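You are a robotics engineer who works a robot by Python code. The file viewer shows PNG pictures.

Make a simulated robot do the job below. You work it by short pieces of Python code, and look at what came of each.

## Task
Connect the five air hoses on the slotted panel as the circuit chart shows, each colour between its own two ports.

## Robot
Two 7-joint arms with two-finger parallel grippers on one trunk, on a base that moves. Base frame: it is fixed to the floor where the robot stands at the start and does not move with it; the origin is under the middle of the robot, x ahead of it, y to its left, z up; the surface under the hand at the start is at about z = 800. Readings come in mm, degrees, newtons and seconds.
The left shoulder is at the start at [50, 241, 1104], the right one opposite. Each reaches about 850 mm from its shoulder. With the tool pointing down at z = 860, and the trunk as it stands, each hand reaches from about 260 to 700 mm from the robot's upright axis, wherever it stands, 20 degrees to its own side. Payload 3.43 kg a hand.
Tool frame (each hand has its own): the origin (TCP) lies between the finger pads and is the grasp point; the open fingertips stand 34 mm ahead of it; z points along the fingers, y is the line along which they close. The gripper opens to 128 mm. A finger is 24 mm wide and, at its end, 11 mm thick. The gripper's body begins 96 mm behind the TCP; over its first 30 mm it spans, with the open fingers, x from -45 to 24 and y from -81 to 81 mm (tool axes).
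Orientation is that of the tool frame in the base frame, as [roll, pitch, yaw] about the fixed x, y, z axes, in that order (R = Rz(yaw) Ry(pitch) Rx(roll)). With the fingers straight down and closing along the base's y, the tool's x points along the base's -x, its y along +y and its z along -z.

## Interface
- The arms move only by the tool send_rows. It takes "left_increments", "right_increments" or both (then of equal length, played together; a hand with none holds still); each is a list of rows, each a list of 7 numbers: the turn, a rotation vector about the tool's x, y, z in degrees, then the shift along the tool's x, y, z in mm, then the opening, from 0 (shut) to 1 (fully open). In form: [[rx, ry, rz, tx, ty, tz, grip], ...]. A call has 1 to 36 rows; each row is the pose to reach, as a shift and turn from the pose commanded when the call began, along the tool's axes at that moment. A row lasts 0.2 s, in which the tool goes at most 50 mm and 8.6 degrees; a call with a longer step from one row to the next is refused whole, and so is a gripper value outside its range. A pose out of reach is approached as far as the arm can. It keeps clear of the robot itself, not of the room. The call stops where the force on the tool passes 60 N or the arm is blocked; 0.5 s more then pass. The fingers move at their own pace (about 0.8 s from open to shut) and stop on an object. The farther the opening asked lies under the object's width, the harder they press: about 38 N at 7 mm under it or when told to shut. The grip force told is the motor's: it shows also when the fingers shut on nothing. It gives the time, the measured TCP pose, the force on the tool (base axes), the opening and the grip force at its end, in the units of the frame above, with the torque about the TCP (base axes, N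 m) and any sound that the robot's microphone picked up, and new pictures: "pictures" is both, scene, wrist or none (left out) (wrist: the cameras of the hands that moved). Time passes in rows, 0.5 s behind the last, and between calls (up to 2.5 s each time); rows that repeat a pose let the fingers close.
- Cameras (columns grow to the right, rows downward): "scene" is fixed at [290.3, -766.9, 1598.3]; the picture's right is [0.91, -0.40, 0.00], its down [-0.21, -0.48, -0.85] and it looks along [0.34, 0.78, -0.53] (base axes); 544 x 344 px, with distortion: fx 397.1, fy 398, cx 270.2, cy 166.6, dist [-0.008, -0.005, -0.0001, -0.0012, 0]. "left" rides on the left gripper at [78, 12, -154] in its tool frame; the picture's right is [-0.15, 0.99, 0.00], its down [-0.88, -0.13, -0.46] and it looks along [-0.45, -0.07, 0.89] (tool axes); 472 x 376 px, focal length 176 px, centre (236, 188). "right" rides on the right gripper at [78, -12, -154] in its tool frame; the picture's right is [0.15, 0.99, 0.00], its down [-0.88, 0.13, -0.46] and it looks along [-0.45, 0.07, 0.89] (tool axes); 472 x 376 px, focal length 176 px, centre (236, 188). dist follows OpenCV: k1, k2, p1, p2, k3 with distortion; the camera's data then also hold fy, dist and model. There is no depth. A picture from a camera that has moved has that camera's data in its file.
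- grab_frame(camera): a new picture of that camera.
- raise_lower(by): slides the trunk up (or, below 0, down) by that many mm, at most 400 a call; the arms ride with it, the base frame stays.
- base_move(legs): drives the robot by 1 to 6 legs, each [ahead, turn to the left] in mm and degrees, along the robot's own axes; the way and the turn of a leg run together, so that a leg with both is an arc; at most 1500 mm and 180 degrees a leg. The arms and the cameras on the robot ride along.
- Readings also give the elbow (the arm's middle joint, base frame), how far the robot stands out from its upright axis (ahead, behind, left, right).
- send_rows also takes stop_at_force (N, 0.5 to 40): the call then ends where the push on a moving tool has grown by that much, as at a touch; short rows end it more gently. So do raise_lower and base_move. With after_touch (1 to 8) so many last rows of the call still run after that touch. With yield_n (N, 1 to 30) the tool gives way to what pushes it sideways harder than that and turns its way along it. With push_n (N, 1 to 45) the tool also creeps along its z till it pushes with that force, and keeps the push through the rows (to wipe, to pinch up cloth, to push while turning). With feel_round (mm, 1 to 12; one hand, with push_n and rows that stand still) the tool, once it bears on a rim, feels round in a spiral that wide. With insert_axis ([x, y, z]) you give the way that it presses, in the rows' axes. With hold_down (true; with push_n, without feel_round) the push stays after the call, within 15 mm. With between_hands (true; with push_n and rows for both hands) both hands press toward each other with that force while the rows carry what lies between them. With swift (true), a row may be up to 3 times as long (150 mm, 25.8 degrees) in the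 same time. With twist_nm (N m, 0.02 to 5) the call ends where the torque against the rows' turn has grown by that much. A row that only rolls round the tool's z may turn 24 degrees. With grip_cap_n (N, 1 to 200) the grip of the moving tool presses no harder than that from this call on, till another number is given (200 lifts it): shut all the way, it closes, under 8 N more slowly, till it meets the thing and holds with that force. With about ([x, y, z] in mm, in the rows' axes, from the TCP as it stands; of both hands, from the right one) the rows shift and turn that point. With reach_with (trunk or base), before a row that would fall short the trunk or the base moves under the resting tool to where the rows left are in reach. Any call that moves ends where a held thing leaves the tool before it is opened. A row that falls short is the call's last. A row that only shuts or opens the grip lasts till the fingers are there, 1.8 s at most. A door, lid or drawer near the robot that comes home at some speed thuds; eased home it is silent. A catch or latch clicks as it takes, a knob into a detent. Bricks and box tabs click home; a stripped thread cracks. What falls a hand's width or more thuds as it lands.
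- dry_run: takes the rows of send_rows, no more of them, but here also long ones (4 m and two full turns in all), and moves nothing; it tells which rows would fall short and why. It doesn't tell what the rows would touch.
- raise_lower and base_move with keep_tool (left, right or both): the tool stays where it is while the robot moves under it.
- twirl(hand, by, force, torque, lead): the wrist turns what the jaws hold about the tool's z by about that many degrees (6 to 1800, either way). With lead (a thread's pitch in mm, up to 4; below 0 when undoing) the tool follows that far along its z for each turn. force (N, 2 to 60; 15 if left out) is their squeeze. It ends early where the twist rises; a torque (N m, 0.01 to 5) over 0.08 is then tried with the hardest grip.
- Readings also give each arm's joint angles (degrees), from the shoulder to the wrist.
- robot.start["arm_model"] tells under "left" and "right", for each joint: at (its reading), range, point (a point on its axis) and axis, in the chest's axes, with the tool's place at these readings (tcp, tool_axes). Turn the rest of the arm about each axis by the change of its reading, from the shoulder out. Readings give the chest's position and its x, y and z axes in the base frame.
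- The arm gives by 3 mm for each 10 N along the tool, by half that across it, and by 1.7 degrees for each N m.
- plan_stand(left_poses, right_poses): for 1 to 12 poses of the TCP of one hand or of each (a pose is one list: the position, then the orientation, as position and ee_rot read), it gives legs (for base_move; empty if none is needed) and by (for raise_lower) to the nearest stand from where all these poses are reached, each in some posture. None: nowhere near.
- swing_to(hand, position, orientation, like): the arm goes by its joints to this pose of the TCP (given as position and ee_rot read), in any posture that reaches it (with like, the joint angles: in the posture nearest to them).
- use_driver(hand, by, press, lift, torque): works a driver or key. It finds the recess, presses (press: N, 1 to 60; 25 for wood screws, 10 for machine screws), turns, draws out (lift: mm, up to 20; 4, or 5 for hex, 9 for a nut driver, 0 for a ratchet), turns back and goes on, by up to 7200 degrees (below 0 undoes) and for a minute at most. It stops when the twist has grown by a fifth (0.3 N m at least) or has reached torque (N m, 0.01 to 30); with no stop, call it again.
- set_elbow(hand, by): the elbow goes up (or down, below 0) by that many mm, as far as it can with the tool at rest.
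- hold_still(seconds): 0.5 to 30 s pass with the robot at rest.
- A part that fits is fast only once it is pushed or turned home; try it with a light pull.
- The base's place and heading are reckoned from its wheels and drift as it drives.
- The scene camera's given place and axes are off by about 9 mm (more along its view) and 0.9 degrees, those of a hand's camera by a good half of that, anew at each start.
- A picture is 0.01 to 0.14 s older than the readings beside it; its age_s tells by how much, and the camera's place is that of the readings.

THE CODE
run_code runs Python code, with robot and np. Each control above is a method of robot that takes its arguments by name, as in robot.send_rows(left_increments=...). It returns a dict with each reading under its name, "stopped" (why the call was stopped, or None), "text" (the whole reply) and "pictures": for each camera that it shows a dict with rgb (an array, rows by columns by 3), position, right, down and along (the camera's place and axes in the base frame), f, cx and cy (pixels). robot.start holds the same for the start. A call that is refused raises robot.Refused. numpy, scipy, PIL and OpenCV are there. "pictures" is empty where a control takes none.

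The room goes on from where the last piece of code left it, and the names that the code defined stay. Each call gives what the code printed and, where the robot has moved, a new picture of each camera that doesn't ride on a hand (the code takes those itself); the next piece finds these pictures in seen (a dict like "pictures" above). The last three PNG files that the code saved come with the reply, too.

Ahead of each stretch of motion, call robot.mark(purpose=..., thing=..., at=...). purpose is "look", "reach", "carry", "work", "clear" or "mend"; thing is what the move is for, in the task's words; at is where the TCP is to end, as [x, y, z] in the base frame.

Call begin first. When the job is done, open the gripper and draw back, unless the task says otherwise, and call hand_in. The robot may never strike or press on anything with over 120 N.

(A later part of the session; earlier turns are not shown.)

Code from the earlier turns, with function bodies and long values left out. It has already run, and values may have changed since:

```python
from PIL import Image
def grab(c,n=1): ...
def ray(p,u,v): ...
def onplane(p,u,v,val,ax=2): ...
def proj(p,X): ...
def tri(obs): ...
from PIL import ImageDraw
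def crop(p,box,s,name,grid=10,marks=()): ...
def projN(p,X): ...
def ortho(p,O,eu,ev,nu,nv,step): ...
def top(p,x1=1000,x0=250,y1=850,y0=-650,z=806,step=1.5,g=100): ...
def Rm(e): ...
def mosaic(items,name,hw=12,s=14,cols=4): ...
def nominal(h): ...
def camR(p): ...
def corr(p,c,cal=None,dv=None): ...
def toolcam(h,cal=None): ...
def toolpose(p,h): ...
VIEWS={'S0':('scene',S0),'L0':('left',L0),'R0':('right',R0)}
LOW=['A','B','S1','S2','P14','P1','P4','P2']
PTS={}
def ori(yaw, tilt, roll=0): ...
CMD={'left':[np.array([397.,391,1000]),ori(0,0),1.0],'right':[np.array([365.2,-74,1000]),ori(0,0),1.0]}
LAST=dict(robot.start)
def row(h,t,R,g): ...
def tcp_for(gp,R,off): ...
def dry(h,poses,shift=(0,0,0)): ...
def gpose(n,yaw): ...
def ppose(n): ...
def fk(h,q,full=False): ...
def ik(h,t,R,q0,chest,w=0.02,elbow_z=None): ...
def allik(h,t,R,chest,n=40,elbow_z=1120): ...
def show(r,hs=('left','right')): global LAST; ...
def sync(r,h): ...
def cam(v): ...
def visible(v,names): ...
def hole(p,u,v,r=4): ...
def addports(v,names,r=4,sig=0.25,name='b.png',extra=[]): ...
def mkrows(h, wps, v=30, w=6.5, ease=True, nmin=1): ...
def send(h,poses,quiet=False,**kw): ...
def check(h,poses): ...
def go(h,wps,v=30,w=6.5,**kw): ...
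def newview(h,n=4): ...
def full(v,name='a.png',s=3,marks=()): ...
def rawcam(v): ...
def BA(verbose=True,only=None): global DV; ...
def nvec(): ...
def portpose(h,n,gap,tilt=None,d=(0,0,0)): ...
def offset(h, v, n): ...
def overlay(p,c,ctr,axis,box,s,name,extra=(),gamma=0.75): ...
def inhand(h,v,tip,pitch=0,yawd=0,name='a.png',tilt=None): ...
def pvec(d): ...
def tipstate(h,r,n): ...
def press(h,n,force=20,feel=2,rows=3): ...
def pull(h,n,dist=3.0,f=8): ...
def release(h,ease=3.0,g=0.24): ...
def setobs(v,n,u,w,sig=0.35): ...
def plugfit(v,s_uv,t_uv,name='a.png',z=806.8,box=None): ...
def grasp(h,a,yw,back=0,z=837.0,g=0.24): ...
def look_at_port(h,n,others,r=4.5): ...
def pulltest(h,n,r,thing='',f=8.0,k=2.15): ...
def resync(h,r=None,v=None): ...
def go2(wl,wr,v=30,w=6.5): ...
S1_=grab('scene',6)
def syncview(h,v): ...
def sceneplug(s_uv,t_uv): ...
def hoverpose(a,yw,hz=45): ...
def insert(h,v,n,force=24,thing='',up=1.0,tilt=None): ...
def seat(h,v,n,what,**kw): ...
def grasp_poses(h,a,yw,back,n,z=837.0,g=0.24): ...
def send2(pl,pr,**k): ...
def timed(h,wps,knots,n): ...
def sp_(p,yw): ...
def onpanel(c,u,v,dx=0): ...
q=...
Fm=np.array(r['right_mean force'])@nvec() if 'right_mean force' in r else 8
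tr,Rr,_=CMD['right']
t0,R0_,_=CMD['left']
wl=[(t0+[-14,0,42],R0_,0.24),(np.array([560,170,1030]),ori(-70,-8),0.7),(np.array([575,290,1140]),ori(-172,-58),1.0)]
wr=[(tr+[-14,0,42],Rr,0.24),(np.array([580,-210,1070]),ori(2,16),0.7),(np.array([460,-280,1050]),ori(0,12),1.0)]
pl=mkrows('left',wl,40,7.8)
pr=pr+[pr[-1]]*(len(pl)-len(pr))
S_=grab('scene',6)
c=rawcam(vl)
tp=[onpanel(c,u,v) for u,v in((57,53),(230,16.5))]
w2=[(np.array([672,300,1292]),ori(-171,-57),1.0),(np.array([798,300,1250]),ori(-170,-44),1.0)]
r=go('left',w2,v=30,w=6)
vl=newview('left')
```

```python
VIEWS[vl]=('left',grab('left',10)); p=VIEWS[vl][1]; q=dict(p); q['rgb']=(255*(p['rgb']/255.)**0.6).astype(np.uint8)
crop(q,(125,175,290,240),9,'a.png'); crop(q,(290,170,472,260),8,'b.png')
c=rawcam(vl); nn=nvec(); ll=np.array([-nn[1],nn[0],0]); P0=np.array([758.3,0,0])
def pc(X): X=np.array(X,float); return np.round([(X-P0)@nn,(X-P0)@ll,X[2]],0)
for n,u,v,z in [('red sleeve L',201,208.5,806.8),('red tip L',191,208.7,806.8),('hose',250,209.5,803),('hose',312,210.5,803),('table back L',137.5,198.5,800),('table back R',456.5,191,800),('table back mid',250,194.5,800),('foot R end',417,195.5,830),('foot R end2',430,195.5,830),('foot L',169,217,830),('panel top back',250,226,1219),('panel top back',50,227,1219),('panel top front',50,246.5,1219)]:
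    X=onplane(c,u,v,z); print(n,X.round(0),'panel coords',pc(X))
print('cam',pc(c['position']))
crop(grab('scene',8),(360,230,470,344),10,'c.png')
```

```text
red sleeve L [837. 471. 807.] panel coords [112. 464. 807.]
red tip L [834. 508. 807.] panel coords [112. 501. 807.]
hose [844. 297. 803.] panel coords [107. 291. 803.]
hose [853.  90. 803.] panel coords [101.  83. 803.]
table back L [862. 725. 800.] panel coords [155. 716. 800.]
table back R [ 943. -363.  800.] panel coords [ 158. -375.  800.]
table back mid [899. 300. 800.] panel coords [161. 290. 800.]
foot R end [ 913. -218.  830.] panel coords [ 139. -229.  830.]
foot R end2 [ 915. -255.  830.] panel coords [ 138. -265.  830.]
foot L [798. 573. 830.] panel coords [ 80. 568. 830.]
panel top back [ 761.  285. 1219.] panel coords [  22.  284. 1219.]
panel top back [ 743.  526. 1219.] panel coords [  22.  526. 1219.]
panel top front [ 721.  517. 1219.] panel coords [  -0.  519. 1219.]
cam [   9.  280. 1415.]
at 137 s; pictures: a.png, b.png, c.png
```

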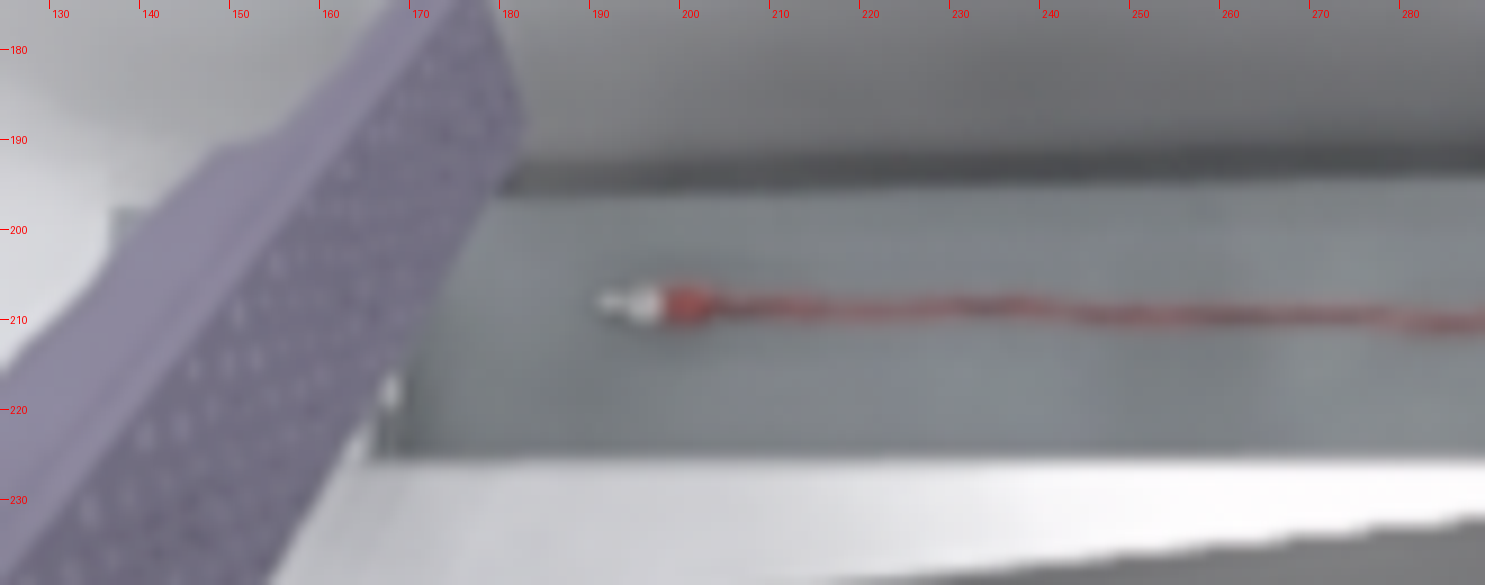

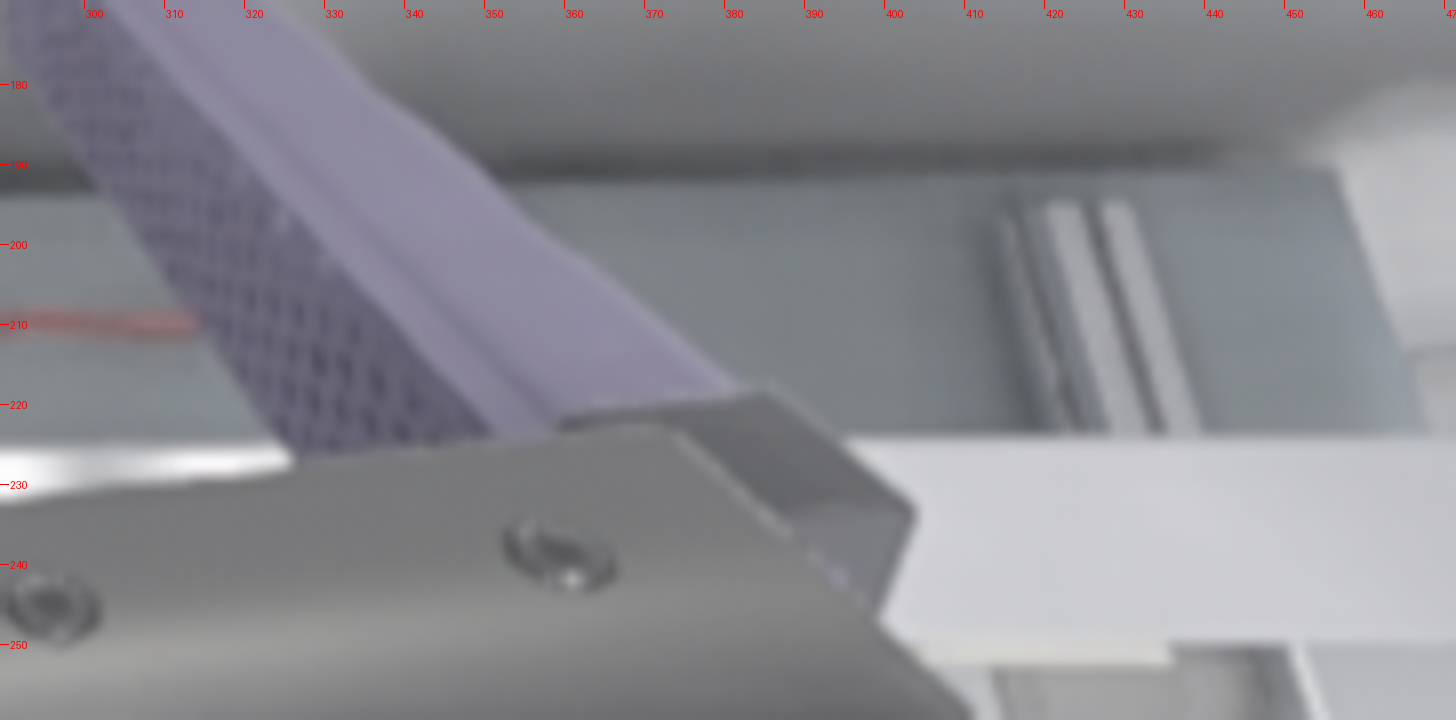

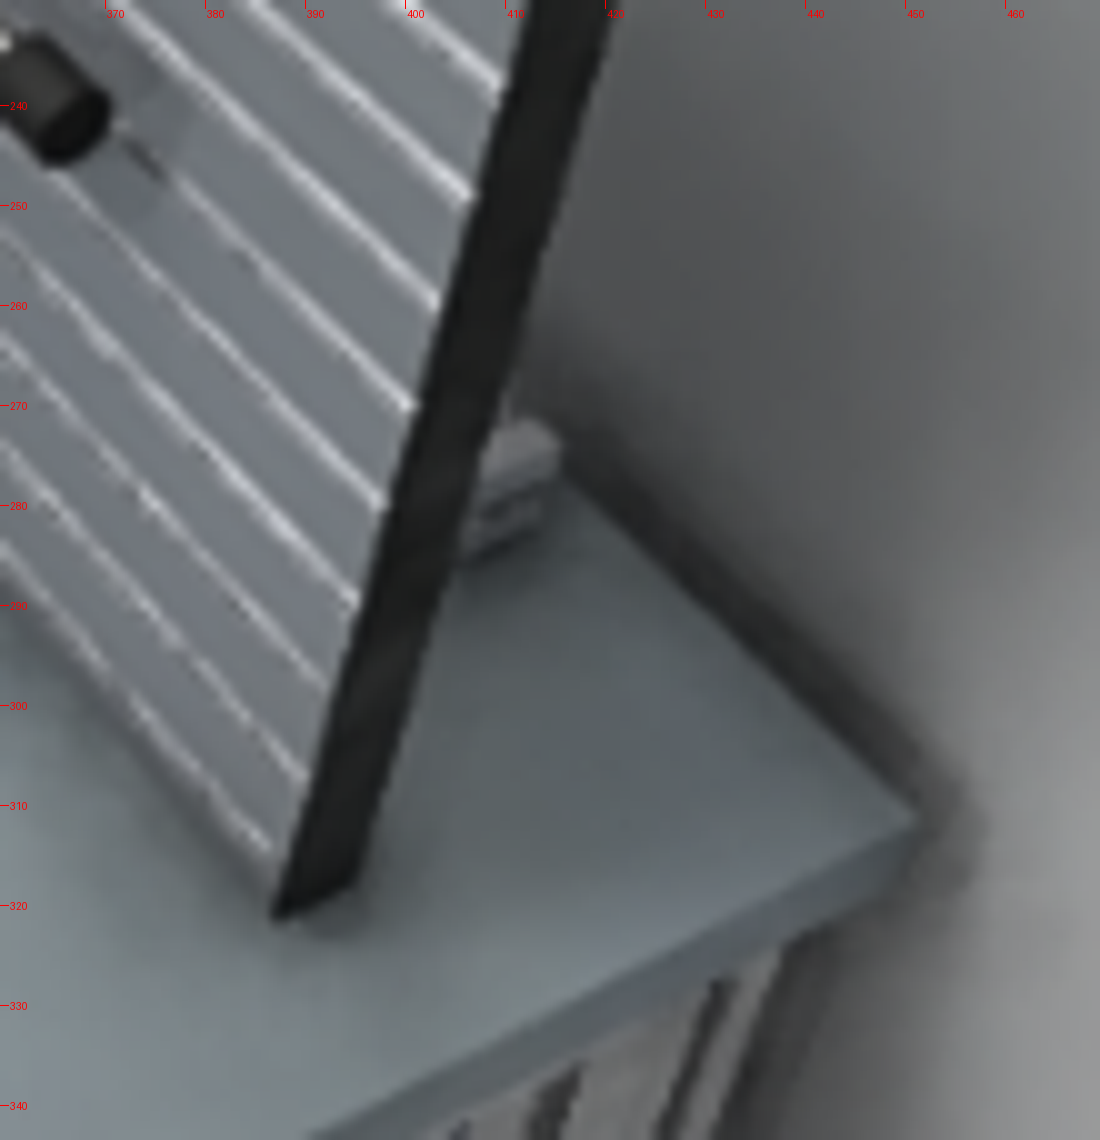

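```python
def enh(v,box,s,g=1.0):
    p=dict(VIEWS[v][1] if isinstance(v,str) else v); x0,y0,x1,y1=box; a=p['rgb'].astype(float); sub=a[y0:y1,x0:x1]; lo,hi=np.percentile(sub,1),np.percentile(sub,99)
    p['rgb']=np.clip((a-lo)/(hi-lo)*255,0,255).astype(np.uint8); return crop(p,box,s,None)
def fromp(n,l,z): return P0+nn*n+ll*l+np.array([0,0,z])
def drawlines(v,box,s,ns=(160,180,200,220),zs=(0,),lr=(-1200,3000)):
    im=enh(v,box,s); d=ImageDraw.Draw(im); c=cam(v) if v!='S0' else cam('S0')
    for n,col in zip(ns,[(255,0,0),(0,255,0),(0,0,255),(255,255,0)]):
        for z in zs:
            for l in np.arange(lr[0],lr[1],60):
                X=fromp(n,l,z)
                if (X-c['position'])@c['along']<50: continue
                u=proj(c,X); x=(u[0]-box[0]+0.5)*s; y=(u[1]-box[1]+0.5)*s; d.ellipse([x-1,y-1,x+1,y+1],fill=col)
    return im
ims=[drawlines('L35',(0,205,110,240),12),drawlines('L24',(372,50,472,100),12),drawlines('R6',(40,50,120,90),12)]
W=Image.new('RGB',(max(i.width for i in ims),sum(i.height for i in ims))); y=0
for i in ims: W.paste(i,(0,y)); y+=i.height
W.save('a.png')
drawlines('S0',(140,90,200,150),14).save('b.png')
for v,pts in(('L22',[(432,80),(394,150),(456,138)]),('L30',[(388,126),(364,177),(457,115),(416,169)]),('L14',[(396,180),(365,211)])):
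    for u in pts:
        X=onplane(cam(v),*u,0); print(v,u,X.round(0),pc(X))
print('room corner',pc(onplane(cam('L2'),413,164,80)),pc(onplane(cam('S0'),156,98,0)))
```

```text
L22 (432, 80) [-551.  896.   -0.] [-1243.   986.    -0.]
L22 (394, 150) [-590. 1347.    0.] [-1250.  1439.     0.]
L22 (456, 138) [-976. 1307.   -0.] [-1638.  1427.    -0.]
L30 (388, 126) [-548.  894.    0.] [-1240.   984.     0.]
L30 (364, 177) [-590. 1347.   -0.] [-1250.  1439.    -0.]
L30 (457, 115) [-947.  872.    0.] [-1640.   991.     0.]
L30 (416, 169) [-981. 1316.    0.] [-1642.  1436.     0.]
L14 (396, 180) [-945.  865.    0.] [-1637.   984.     0.]
L14 (365, 211) [-983. 1322.    0.] [-1644.  1442.     0.]
room corner [ 121. 2959.   80.] [ 172. 3122.    0.]
at 137 s; pictures: a.png, b.png
```

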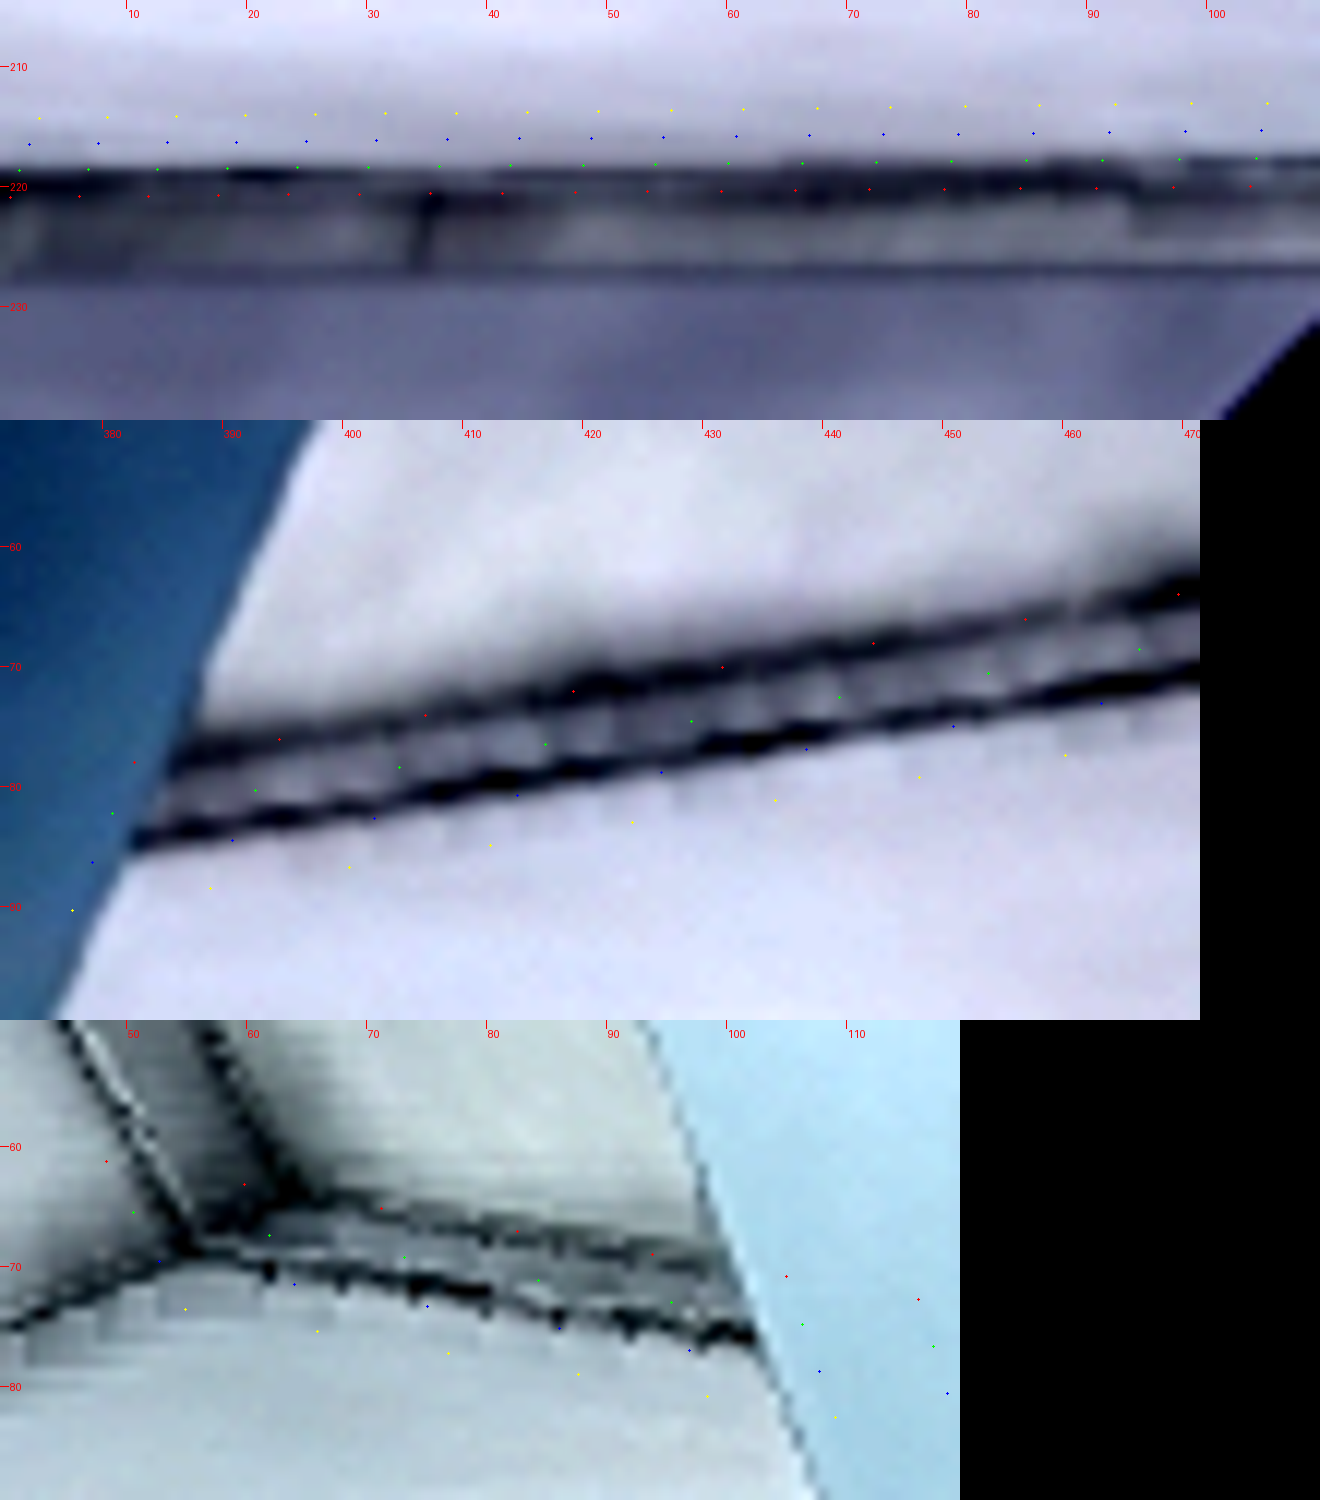

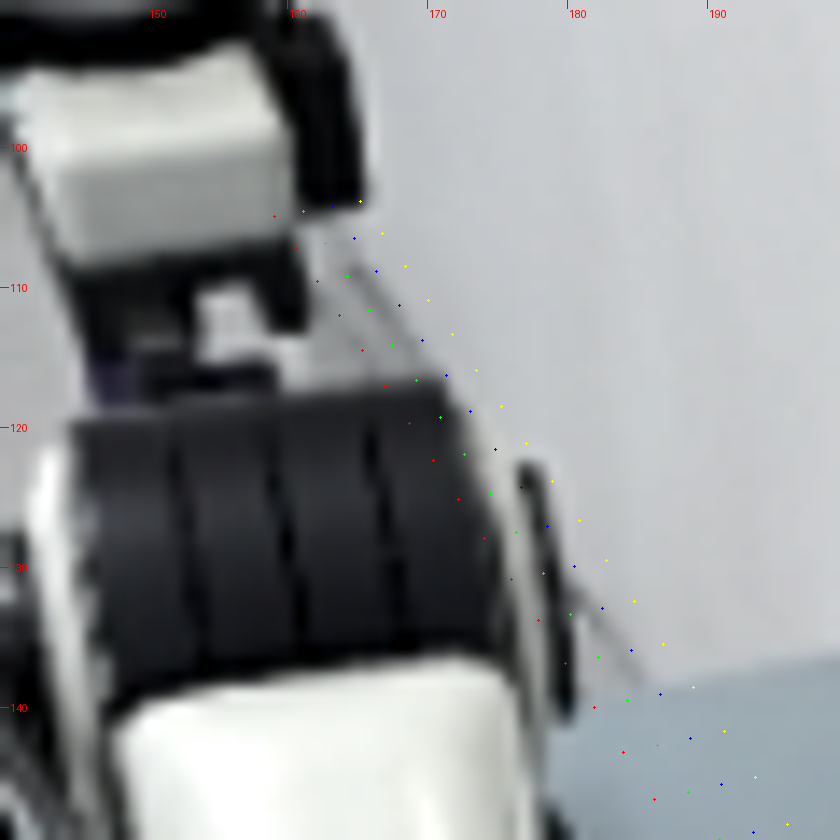

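```python
for h,pts in(('left',[(92.5,253.5),(373,223.5),(56.5,291),(411.5,258.5),(61,296.5),(407,265.5),(0,358),(471,318),(440,288),(30,323),(404.5,233.5),(388,219)]),('right',[(104,210),(374,241),(69.5,240),(406.5,275),(71,246),(402,280),(0,305),(471,341),(55,236)])):
    tcm=toolcam(h); print(h,[ (u,onplane(tcm,*u,23.4,0)[1:].round(1).tolist()) for u in pts])
crop(VIEWS['R6'][1],(325,115,472,260),8,'a.png')
crop(VIEWS['L34'][1],(0,200,472,376),3,'b.png',grid=50)
crop(grab('scene',6),(195,0,320,85),11,'c.png')
```

```text
left [((92.5, 253.5), [-61.5, -98.6]), ((373, 223.5), [62.8, -98.7]), ((56.5, 291), [-62.2, -116.2]), ((411.5, 258.5), [62.9, -116.6]), ((61, 296.5), [-58.2, -118.6]), ((407, 265.5), [59.7, -118.9]), ((0, 358), [-60.4, -135.3]), ((471, 318), [61.9, -133.8]), ((440, 288), [62.1, -126.4]), ((30, 323), [-61.1, -126.7]), ((404.5, 233.5), [69.5, -105.8]), ((388, 219), [70.0, -97.0])]
right [((104, 210), [-62.3, -99.0]), ((374, 241), [62.3, -98.6]), ((69.5, 240), [-62.2, -116.8]), ((406.5, 275), [62.2, -116.8]), ((71, 246), [-59.8, -119.2]), ((402, 280), [58.0, -119.3]), ((0, 305), [-61.1, -137.7]), ((471, 341), [62.6, -137.7]), ((55, 236), [-67.7, -115.8])]
at 137 s; pictures: a.png, b.png, c.png
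```

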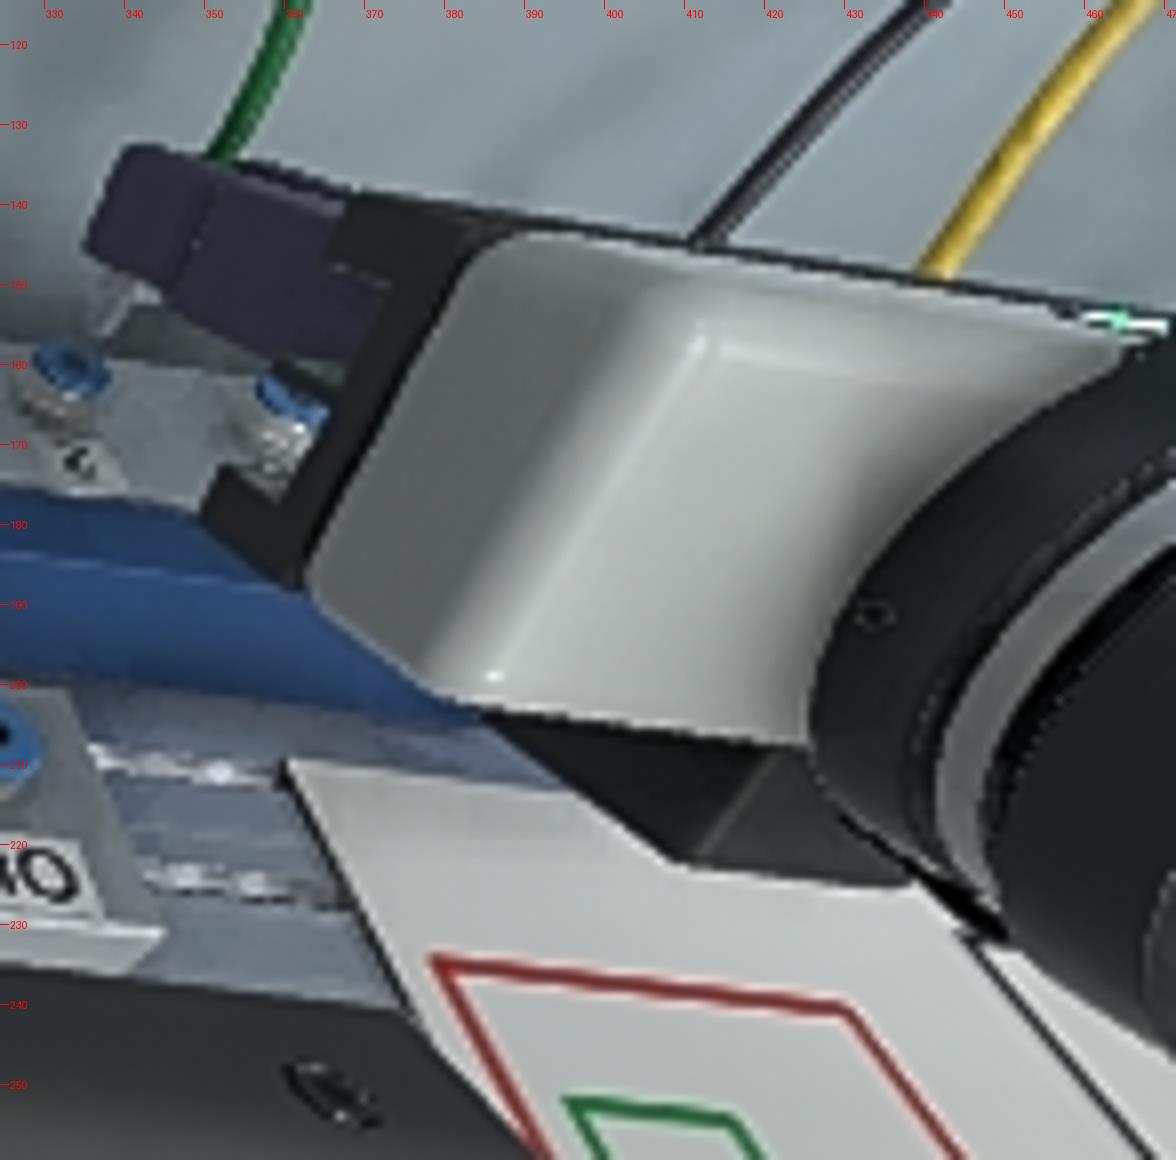

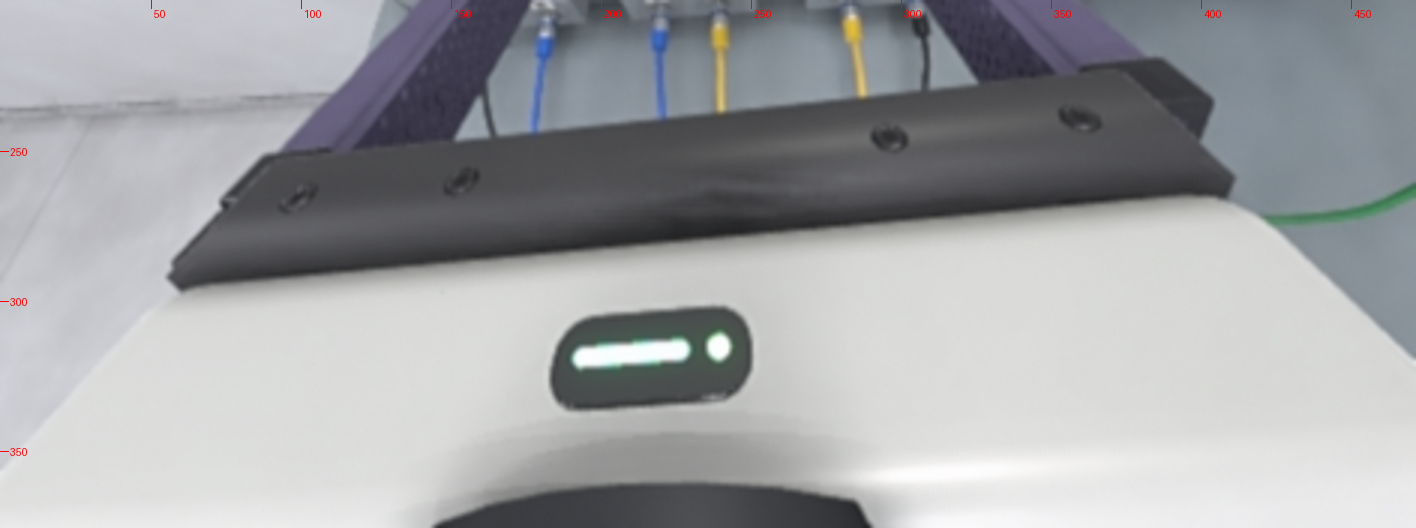

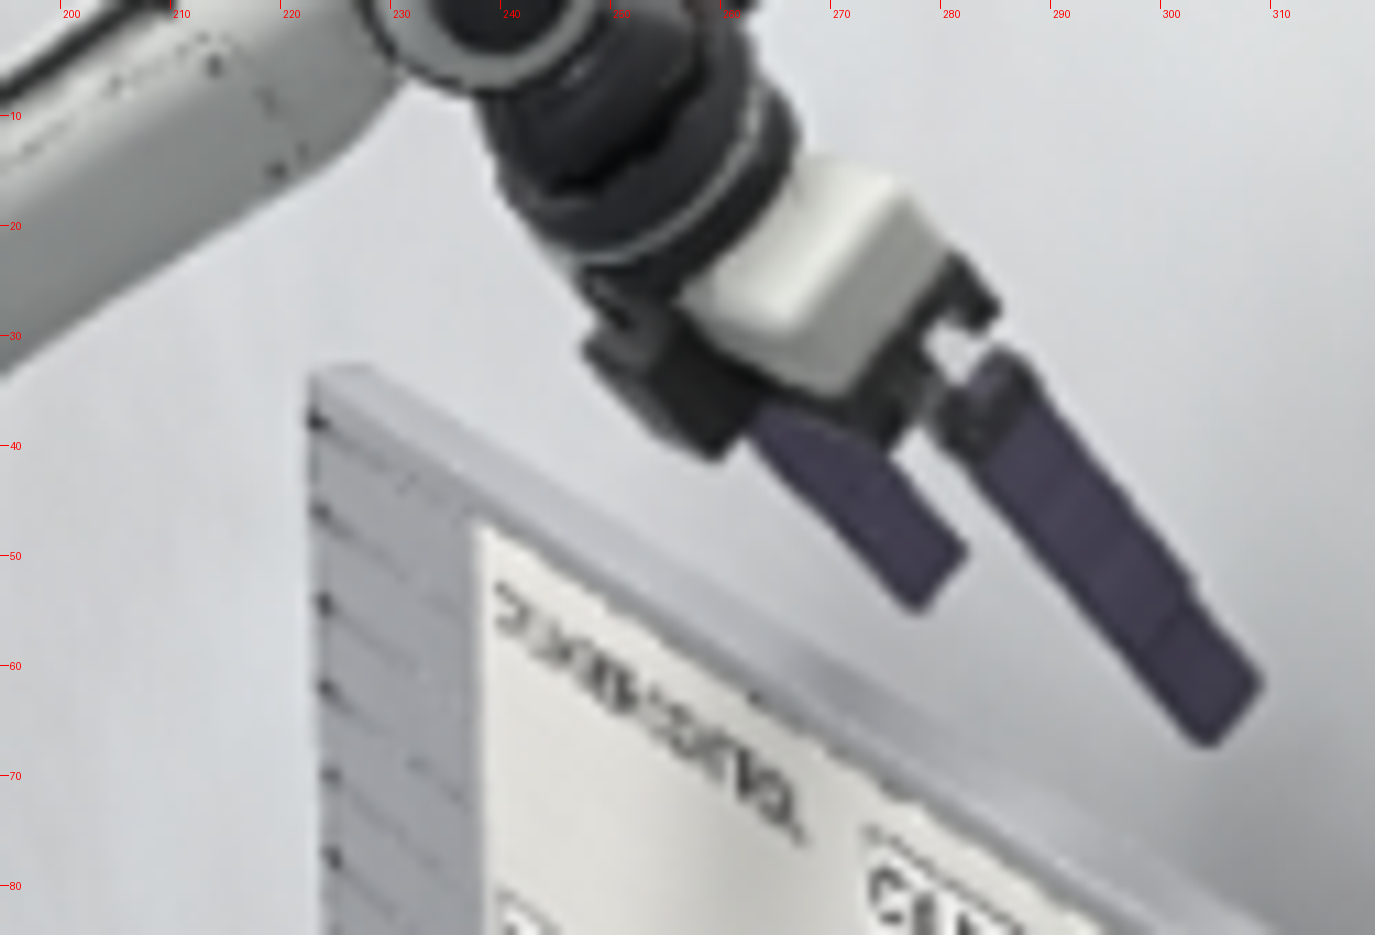

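```python
def draw3(v,lines,s=3,box=None,p=None):
    p=p or VIEWS[v][1]; box=box or (0,0,p['rgb'].shape[1],p['rgb'].shape[0]); im=crop(p,box,s,None,grid=50); d=ImageDraw.Draw(im); c=cam(v)
    for pts,col in lines:
        for X in pts:
            if (X-c['position'])@c['along']<30: continue
            u=proj(c,X); x=(u[0]-box[0]+0.5)*s; y=(u[1]-box[1]+0.5)*s; d.ellipse([x-1.5,y-1.5,x+1.5,y+1.5],fill=col)
    return im
def circ(r,z,c0=(70,0)): return [np.array([c0[0]+r*np.cos(a),c0[1]+r*np.sin(a),z]) for a in np.linspace(0,2*np.pi,120)]
lines=[(circ(200,790),(255,0,0)),(circ(280,790),(255,160,0)),(circ(300,0),(0,0,255))]
Sx=S1_
a=draw3('S0',lines,4,(0,100,260,344),p=Sx); b=draw3('R3',lines,4,(0,0,236,244)); W=Image.new('RGB',(a.width+b.width,a.height)); W.paste(a,(0,0)); W.paste(b,(a.width,0)); W.save('a.png')
post=lambda n,l:[fromp(n,l,z) for z in np.arange(0,1301,100)]
ln=[(post(-1243,986),(255,0,0)),(post(-1250,1439),(0,255,0))]
a=draw3('L14',ln,6,(330,150,472,330)); b=draw3('L30',ln,6,(340,100,472,330)); W=Image.new('RGB',(a.width+b.width,b.height)); W.paste(a,(0,0)); W.paste(b,(a.width,0)); W.save('b.png')
print('left front leg foot',pc(onplane(cam('S0'),166,293,0)))
print('knees',tri([(cam('R3'),158,143),(cam('R1'),228,64)])[0].round(0),tri([(cam('R3'),160,92),(cam('R1'),306,77)])[0].round(0))
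```

```text
left front leg foot [-354.  669.    0.]
knees [ 256. -131.  360.] [248. 178. 345.]
at 137 s; pictures: a.png, b.png
```

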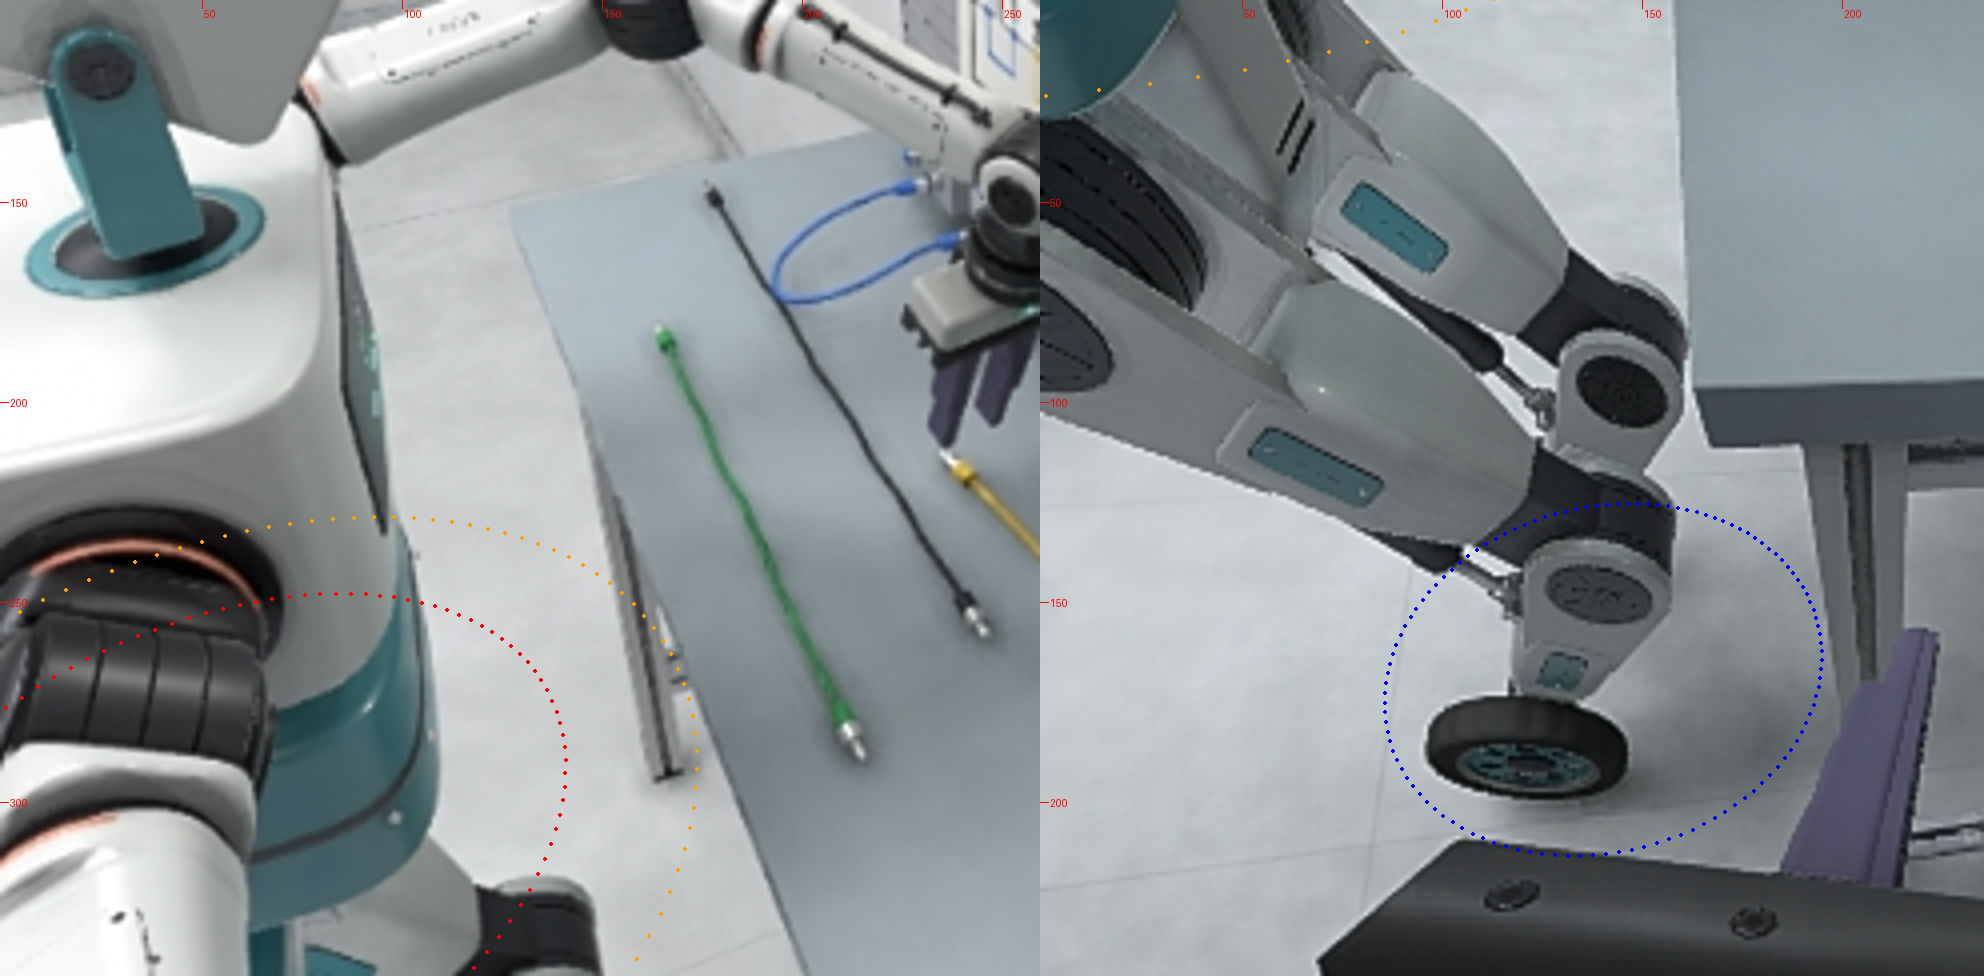

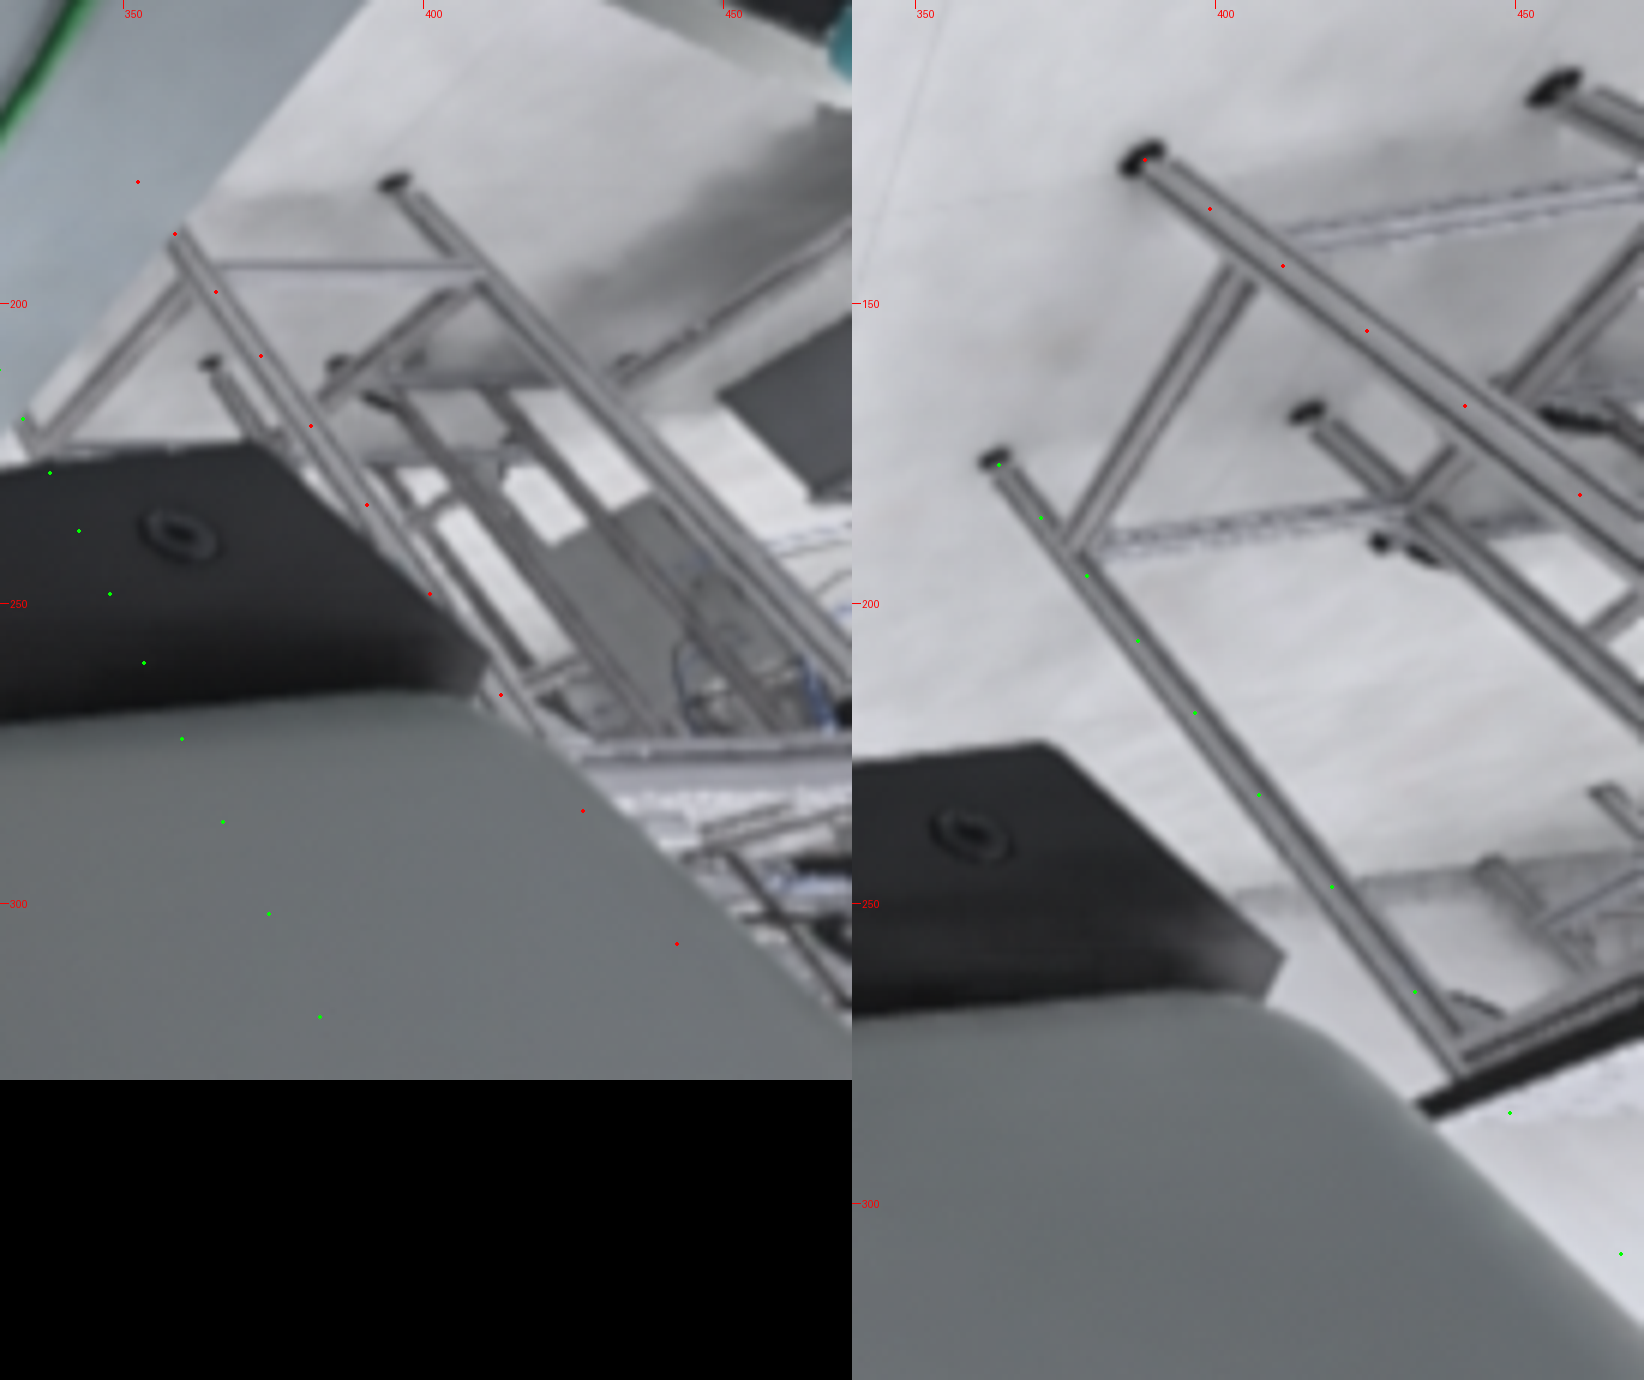

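```python
print('foot end',*[np.round(x,1) for x in tri([(rawcam('L35'),430.5,195.3),(cam('S0'),415.3,274.5)])], pc(tri([(rawcam('L35'),430.5,195.3),(cam('S0'),415.3,274.5)])[0]))
wl=[(np.array([672,300,1292]),ori(-168,-55),0.8),(np.array([560,300,1200]),ori(-125,-28),0.5),(np.array([510,300,1090]),ori(-60,8),0.5),(np.array([520,290,1080]),ori(0,44),0.5)]
wr=[(np.array([430,-90,1040]),ori(0,10),0.24)]
pl=mkrows('left',wl,40,8.0); pr=mkrows('right',wr,20,7); print(len(pl),len(pr),check('left',pl),check('right',pr))
q=np.array(LAST['left_joint angles'])
for t,R,g in pl[::3]+[pl[-1]]:
    q,e,el=ik('left',t,R,q,np.array([70,0,1103.])); print(t.round(0),q.round(0),round(e,1),el.round(0),'cam',(t+R@[78,11.5,-154]).round(0))
print('from the stand (robot frame)')
n0,l0=-490,1130
for l,z in((780,950),(700,890),(620,885),(540,880),(484,833)):
    t=np.array([l0-l,96-n0,z]); q,e,el=ik('left',t,ori(0,47),q,np.array([0,0,1103.])); print(t,q.round(0),round(e,1),'elbow n,l,z',round(el[1]+n0),round(l0-el[0]),round(el[2]))
```

```text
foot end [ 918.5 -262.1  824.8] [[ 0.2 -0.3]
 [-0.4  0.2]] [ 141. -273.  825.]
29 12 True True
[ 776.  301. 1259.] [ 126.   22.  -98.   40.   86.  -79. -154.] 0.0 [ 360.  340. 1273.] cam [ 724.  280. 1423.]
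[ 668.  300. 1292.] [ 136.   42.  -97.   82.   78.  -85. -130.] 0.0 [ 290.  433. 1279.] cam [ 593.  271. 1445.]
[ 603.  300. 1257.] [ 140.   38.  -99.   84.   85. -103. -109.] 0.0 [ 288.  418. 1295.] cam [ 569.  273. 1424.]
[ 562.  300. 1202.] [ 137.   36. -102.   83.   95. -114.  -89.] 0.0 [ 301.  408. 1293.] cam [ 567.  289. 1375.]
[ 537.  300. 1159.] [ 135.   41. -103.   86.  104. -114.  -65.] 0.0 [ 298.  429. 1275.] cam [ 543.  328. 1329.]
[ 519.  300. 1116.] [ 133.   48. -104.   91.  112. -108.  -42.] 0.0 [ 284.  460. 1250.] cam [ 509.  364. 1277.]
[ 510.  300. 1091.] [ 132.   56. -105.   95.  117. -101.  -23.] 0.0 [ 264.  488. 1225.] cam [ 475.  389. 1235.]
[ 510.  299. 1085.] [ 134.   66. -105.  107.  111.  -91.   -0.] 0.0 [ 227.  516. 1201.] cam [ 421.  383. 1207.]
[ 513.  295. 1081.] [ 136.   73. -105.  121.   99.  -82.   27.] 0.0 [ 199.  532. 1179.] cam [ 377.  352. 1172.]
[ 519.  291. 1080.] [ 136.   74. -105.  131.   83.  -80.   55.] 0.0 [ 195.  534. 1173.] cam [ 358.  308. 1141.]
[ 520.  290. 1080.] [ 136.   74. -105.  133.   81.  -80.   59.] 0.0 [ 197.  534. 1174.] cam [ 357.  302. 1137.]
from the stand (robot frame)
[350 586 950] [ 131.  128. -105.  114.   86.  -70.  -14.] 0.0 elbow n,l,z 7 1210 984
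[430 586 890] [ 134.  117. -125.  104.   81.  -53.  -10.] 0.0 elbow n,l,z 34 1164 1006
[510 586 885] [ 132.   97. -137.   92.   89.  -38.   -5.] 0.0 elbow n,l,z 60 1090 1075
[590 586 880] [ 114.   77. -133.   75.  109.  -26.  -11.] 0.0 elbow n,l,z 50 997 1126
[646 586 833] [  92.   64. -119.   56.  128.  -23.  -27.] 0.0 elbow n,l,z 22 928 1099
at 137 s; pictures: scene
```

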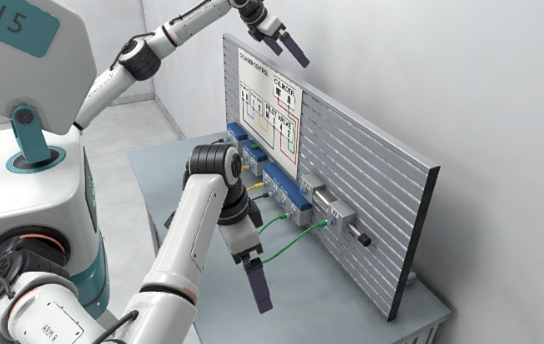

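```python
robot.mark(purpose='clear',thing='red hose (arms tucked in for the drive)',at=[520,290,1080])
pr=pr+[pr[-1]]*(len(pl)-len(pr))
r=send2(pl,pr); print(r['stands out'],r['robot x, y, heading'],r['chest position'])
vl=newview('left'); vr=newview('right'); resync('left',r,vl); resync('right',r,vr)
for n0,l0 in((-490,1130),(-490,1170),(-470,1170)):
    ps=[(np.array([70+l0-l,96-n0,z]),ori(0,47),0.5) for l,z in((770,960),(700,890),(620,885),(540,880),(484,833),(540,880),(700,900),(760,1100),(760,1300))]
    print(n0,l0,check('left',ps))
```

```text
t 143.6 stopped None
  left [521.0, 289.7, 1081.9] [-179.7, 44.2, -179.6] F [-0.1, -0.3, 0.0] T [0.01, -0.01, -0.02] open 64.8 0.1 q [147.1, 72.7, -117.6, 132.5, 82.5, -76.1, 60.1] el [186.5, 527.9, 1185.7]
  right [431.2, -89.9, 1040.5] [179.8, 9.7, 179.9] F [-0.1, 0.3, -0.6] T [0.0, -0.03, -0.01] open 31.0 0.1 q [125.6, 31.7, -93.5, 116.9, -65.8, 89.1, -95.7] el [343.8, -389.1, 1262.4]
   left joints allow a turn about the tool's z of : [230.0, -110.0]
   right joints allow a turn about the tool's z of : [300.0, -80.0]
  err [ 1.  -0.3  1.9]
  err [1.2 0.1 0.5]
[483.0, 280.0, 598.0, 445.0] [71.7, 0.9, -0.0] [69.9, -0.5, 1102.6]
-490 1130 True
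-490 1170 True
-470 1170 True
at 144 s; pictures: scene
```

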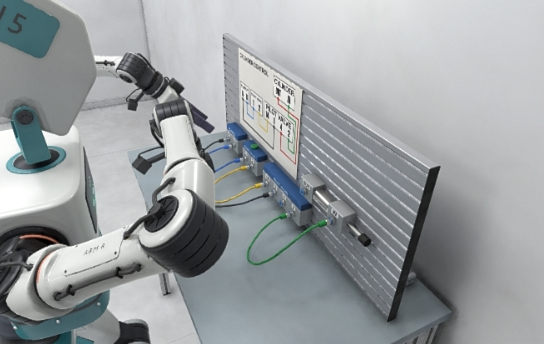

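```python
robot.mark(purpose='reach',thing='red hose behind the panel (drive to the table\'s left end)',at=list(fromp(96,484,833)))
r=robot.base_move(legs=[[0,-85.9]]); show(r); print(r['stands out'],r['robot x, y, heading'],r['chest position'])
vl=newview('left'); vr=newview('right'); print(vl,vr)
def edges(v,name=None,s=2):
    L=[([fromp(-400,l,800) for l in np.arange(-378,716,25)],(255,0,0)),([fromp(n,715,800) for n in np.arange(-400,160,25)],(255,0,0)),([fromp(n,-378,800) for n in np.arange(-400,160,25)],(255,0,0)),
       ([fromp(0,l,800) for l in np.arange(-336,664,25)],(0,255,0)),([fromp(0,663,z) for z in np.arange(800,1220,20)],(0,255,0)),([fromp(0,-336,z) for z in np.arange(800,1220,20)],(0,255,0)),([PTS[k] for k in LOW+['IN','OUT']],(255,0,255))]
    im=draw3(v,L,s)
    if name: im.save(name)
    return im
edges(vl,'a.png',3); edges(vr,'b.png',3)
```

```text
t 147.9 stopped None
  left [396.6, -424.5, 1081.4] [-179.7, 44.2, 94.9] F [0.7, 0.2, 0.0] T [0.01, 0.01, 0.0] open 64.8 0.1 q [147.0, 72.7, -117.5, 132.4, 82.5, -76.1, 59.8] el [611.0, -71.2, 1192.0]
  right [10.8, -366.6, 1041.3] [179.7, 9.7, 94.8] F [0.6, 0.1, 0.2] T [0.01, -0.03, 0.02] open 31.0 0.2 q [125.6, 31.8, -93.5, 116.9, -65.8, 89.1, -95.7] el [-294.0, -304.2, 1260.3]
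[483.0, 280.0, 598.0, 445.0] [70.3, -2.2, -85.5] [69.9, -0.5, 1102.6]
L37 R10
at 148 s; pictures: scene, a.png, b.png
```

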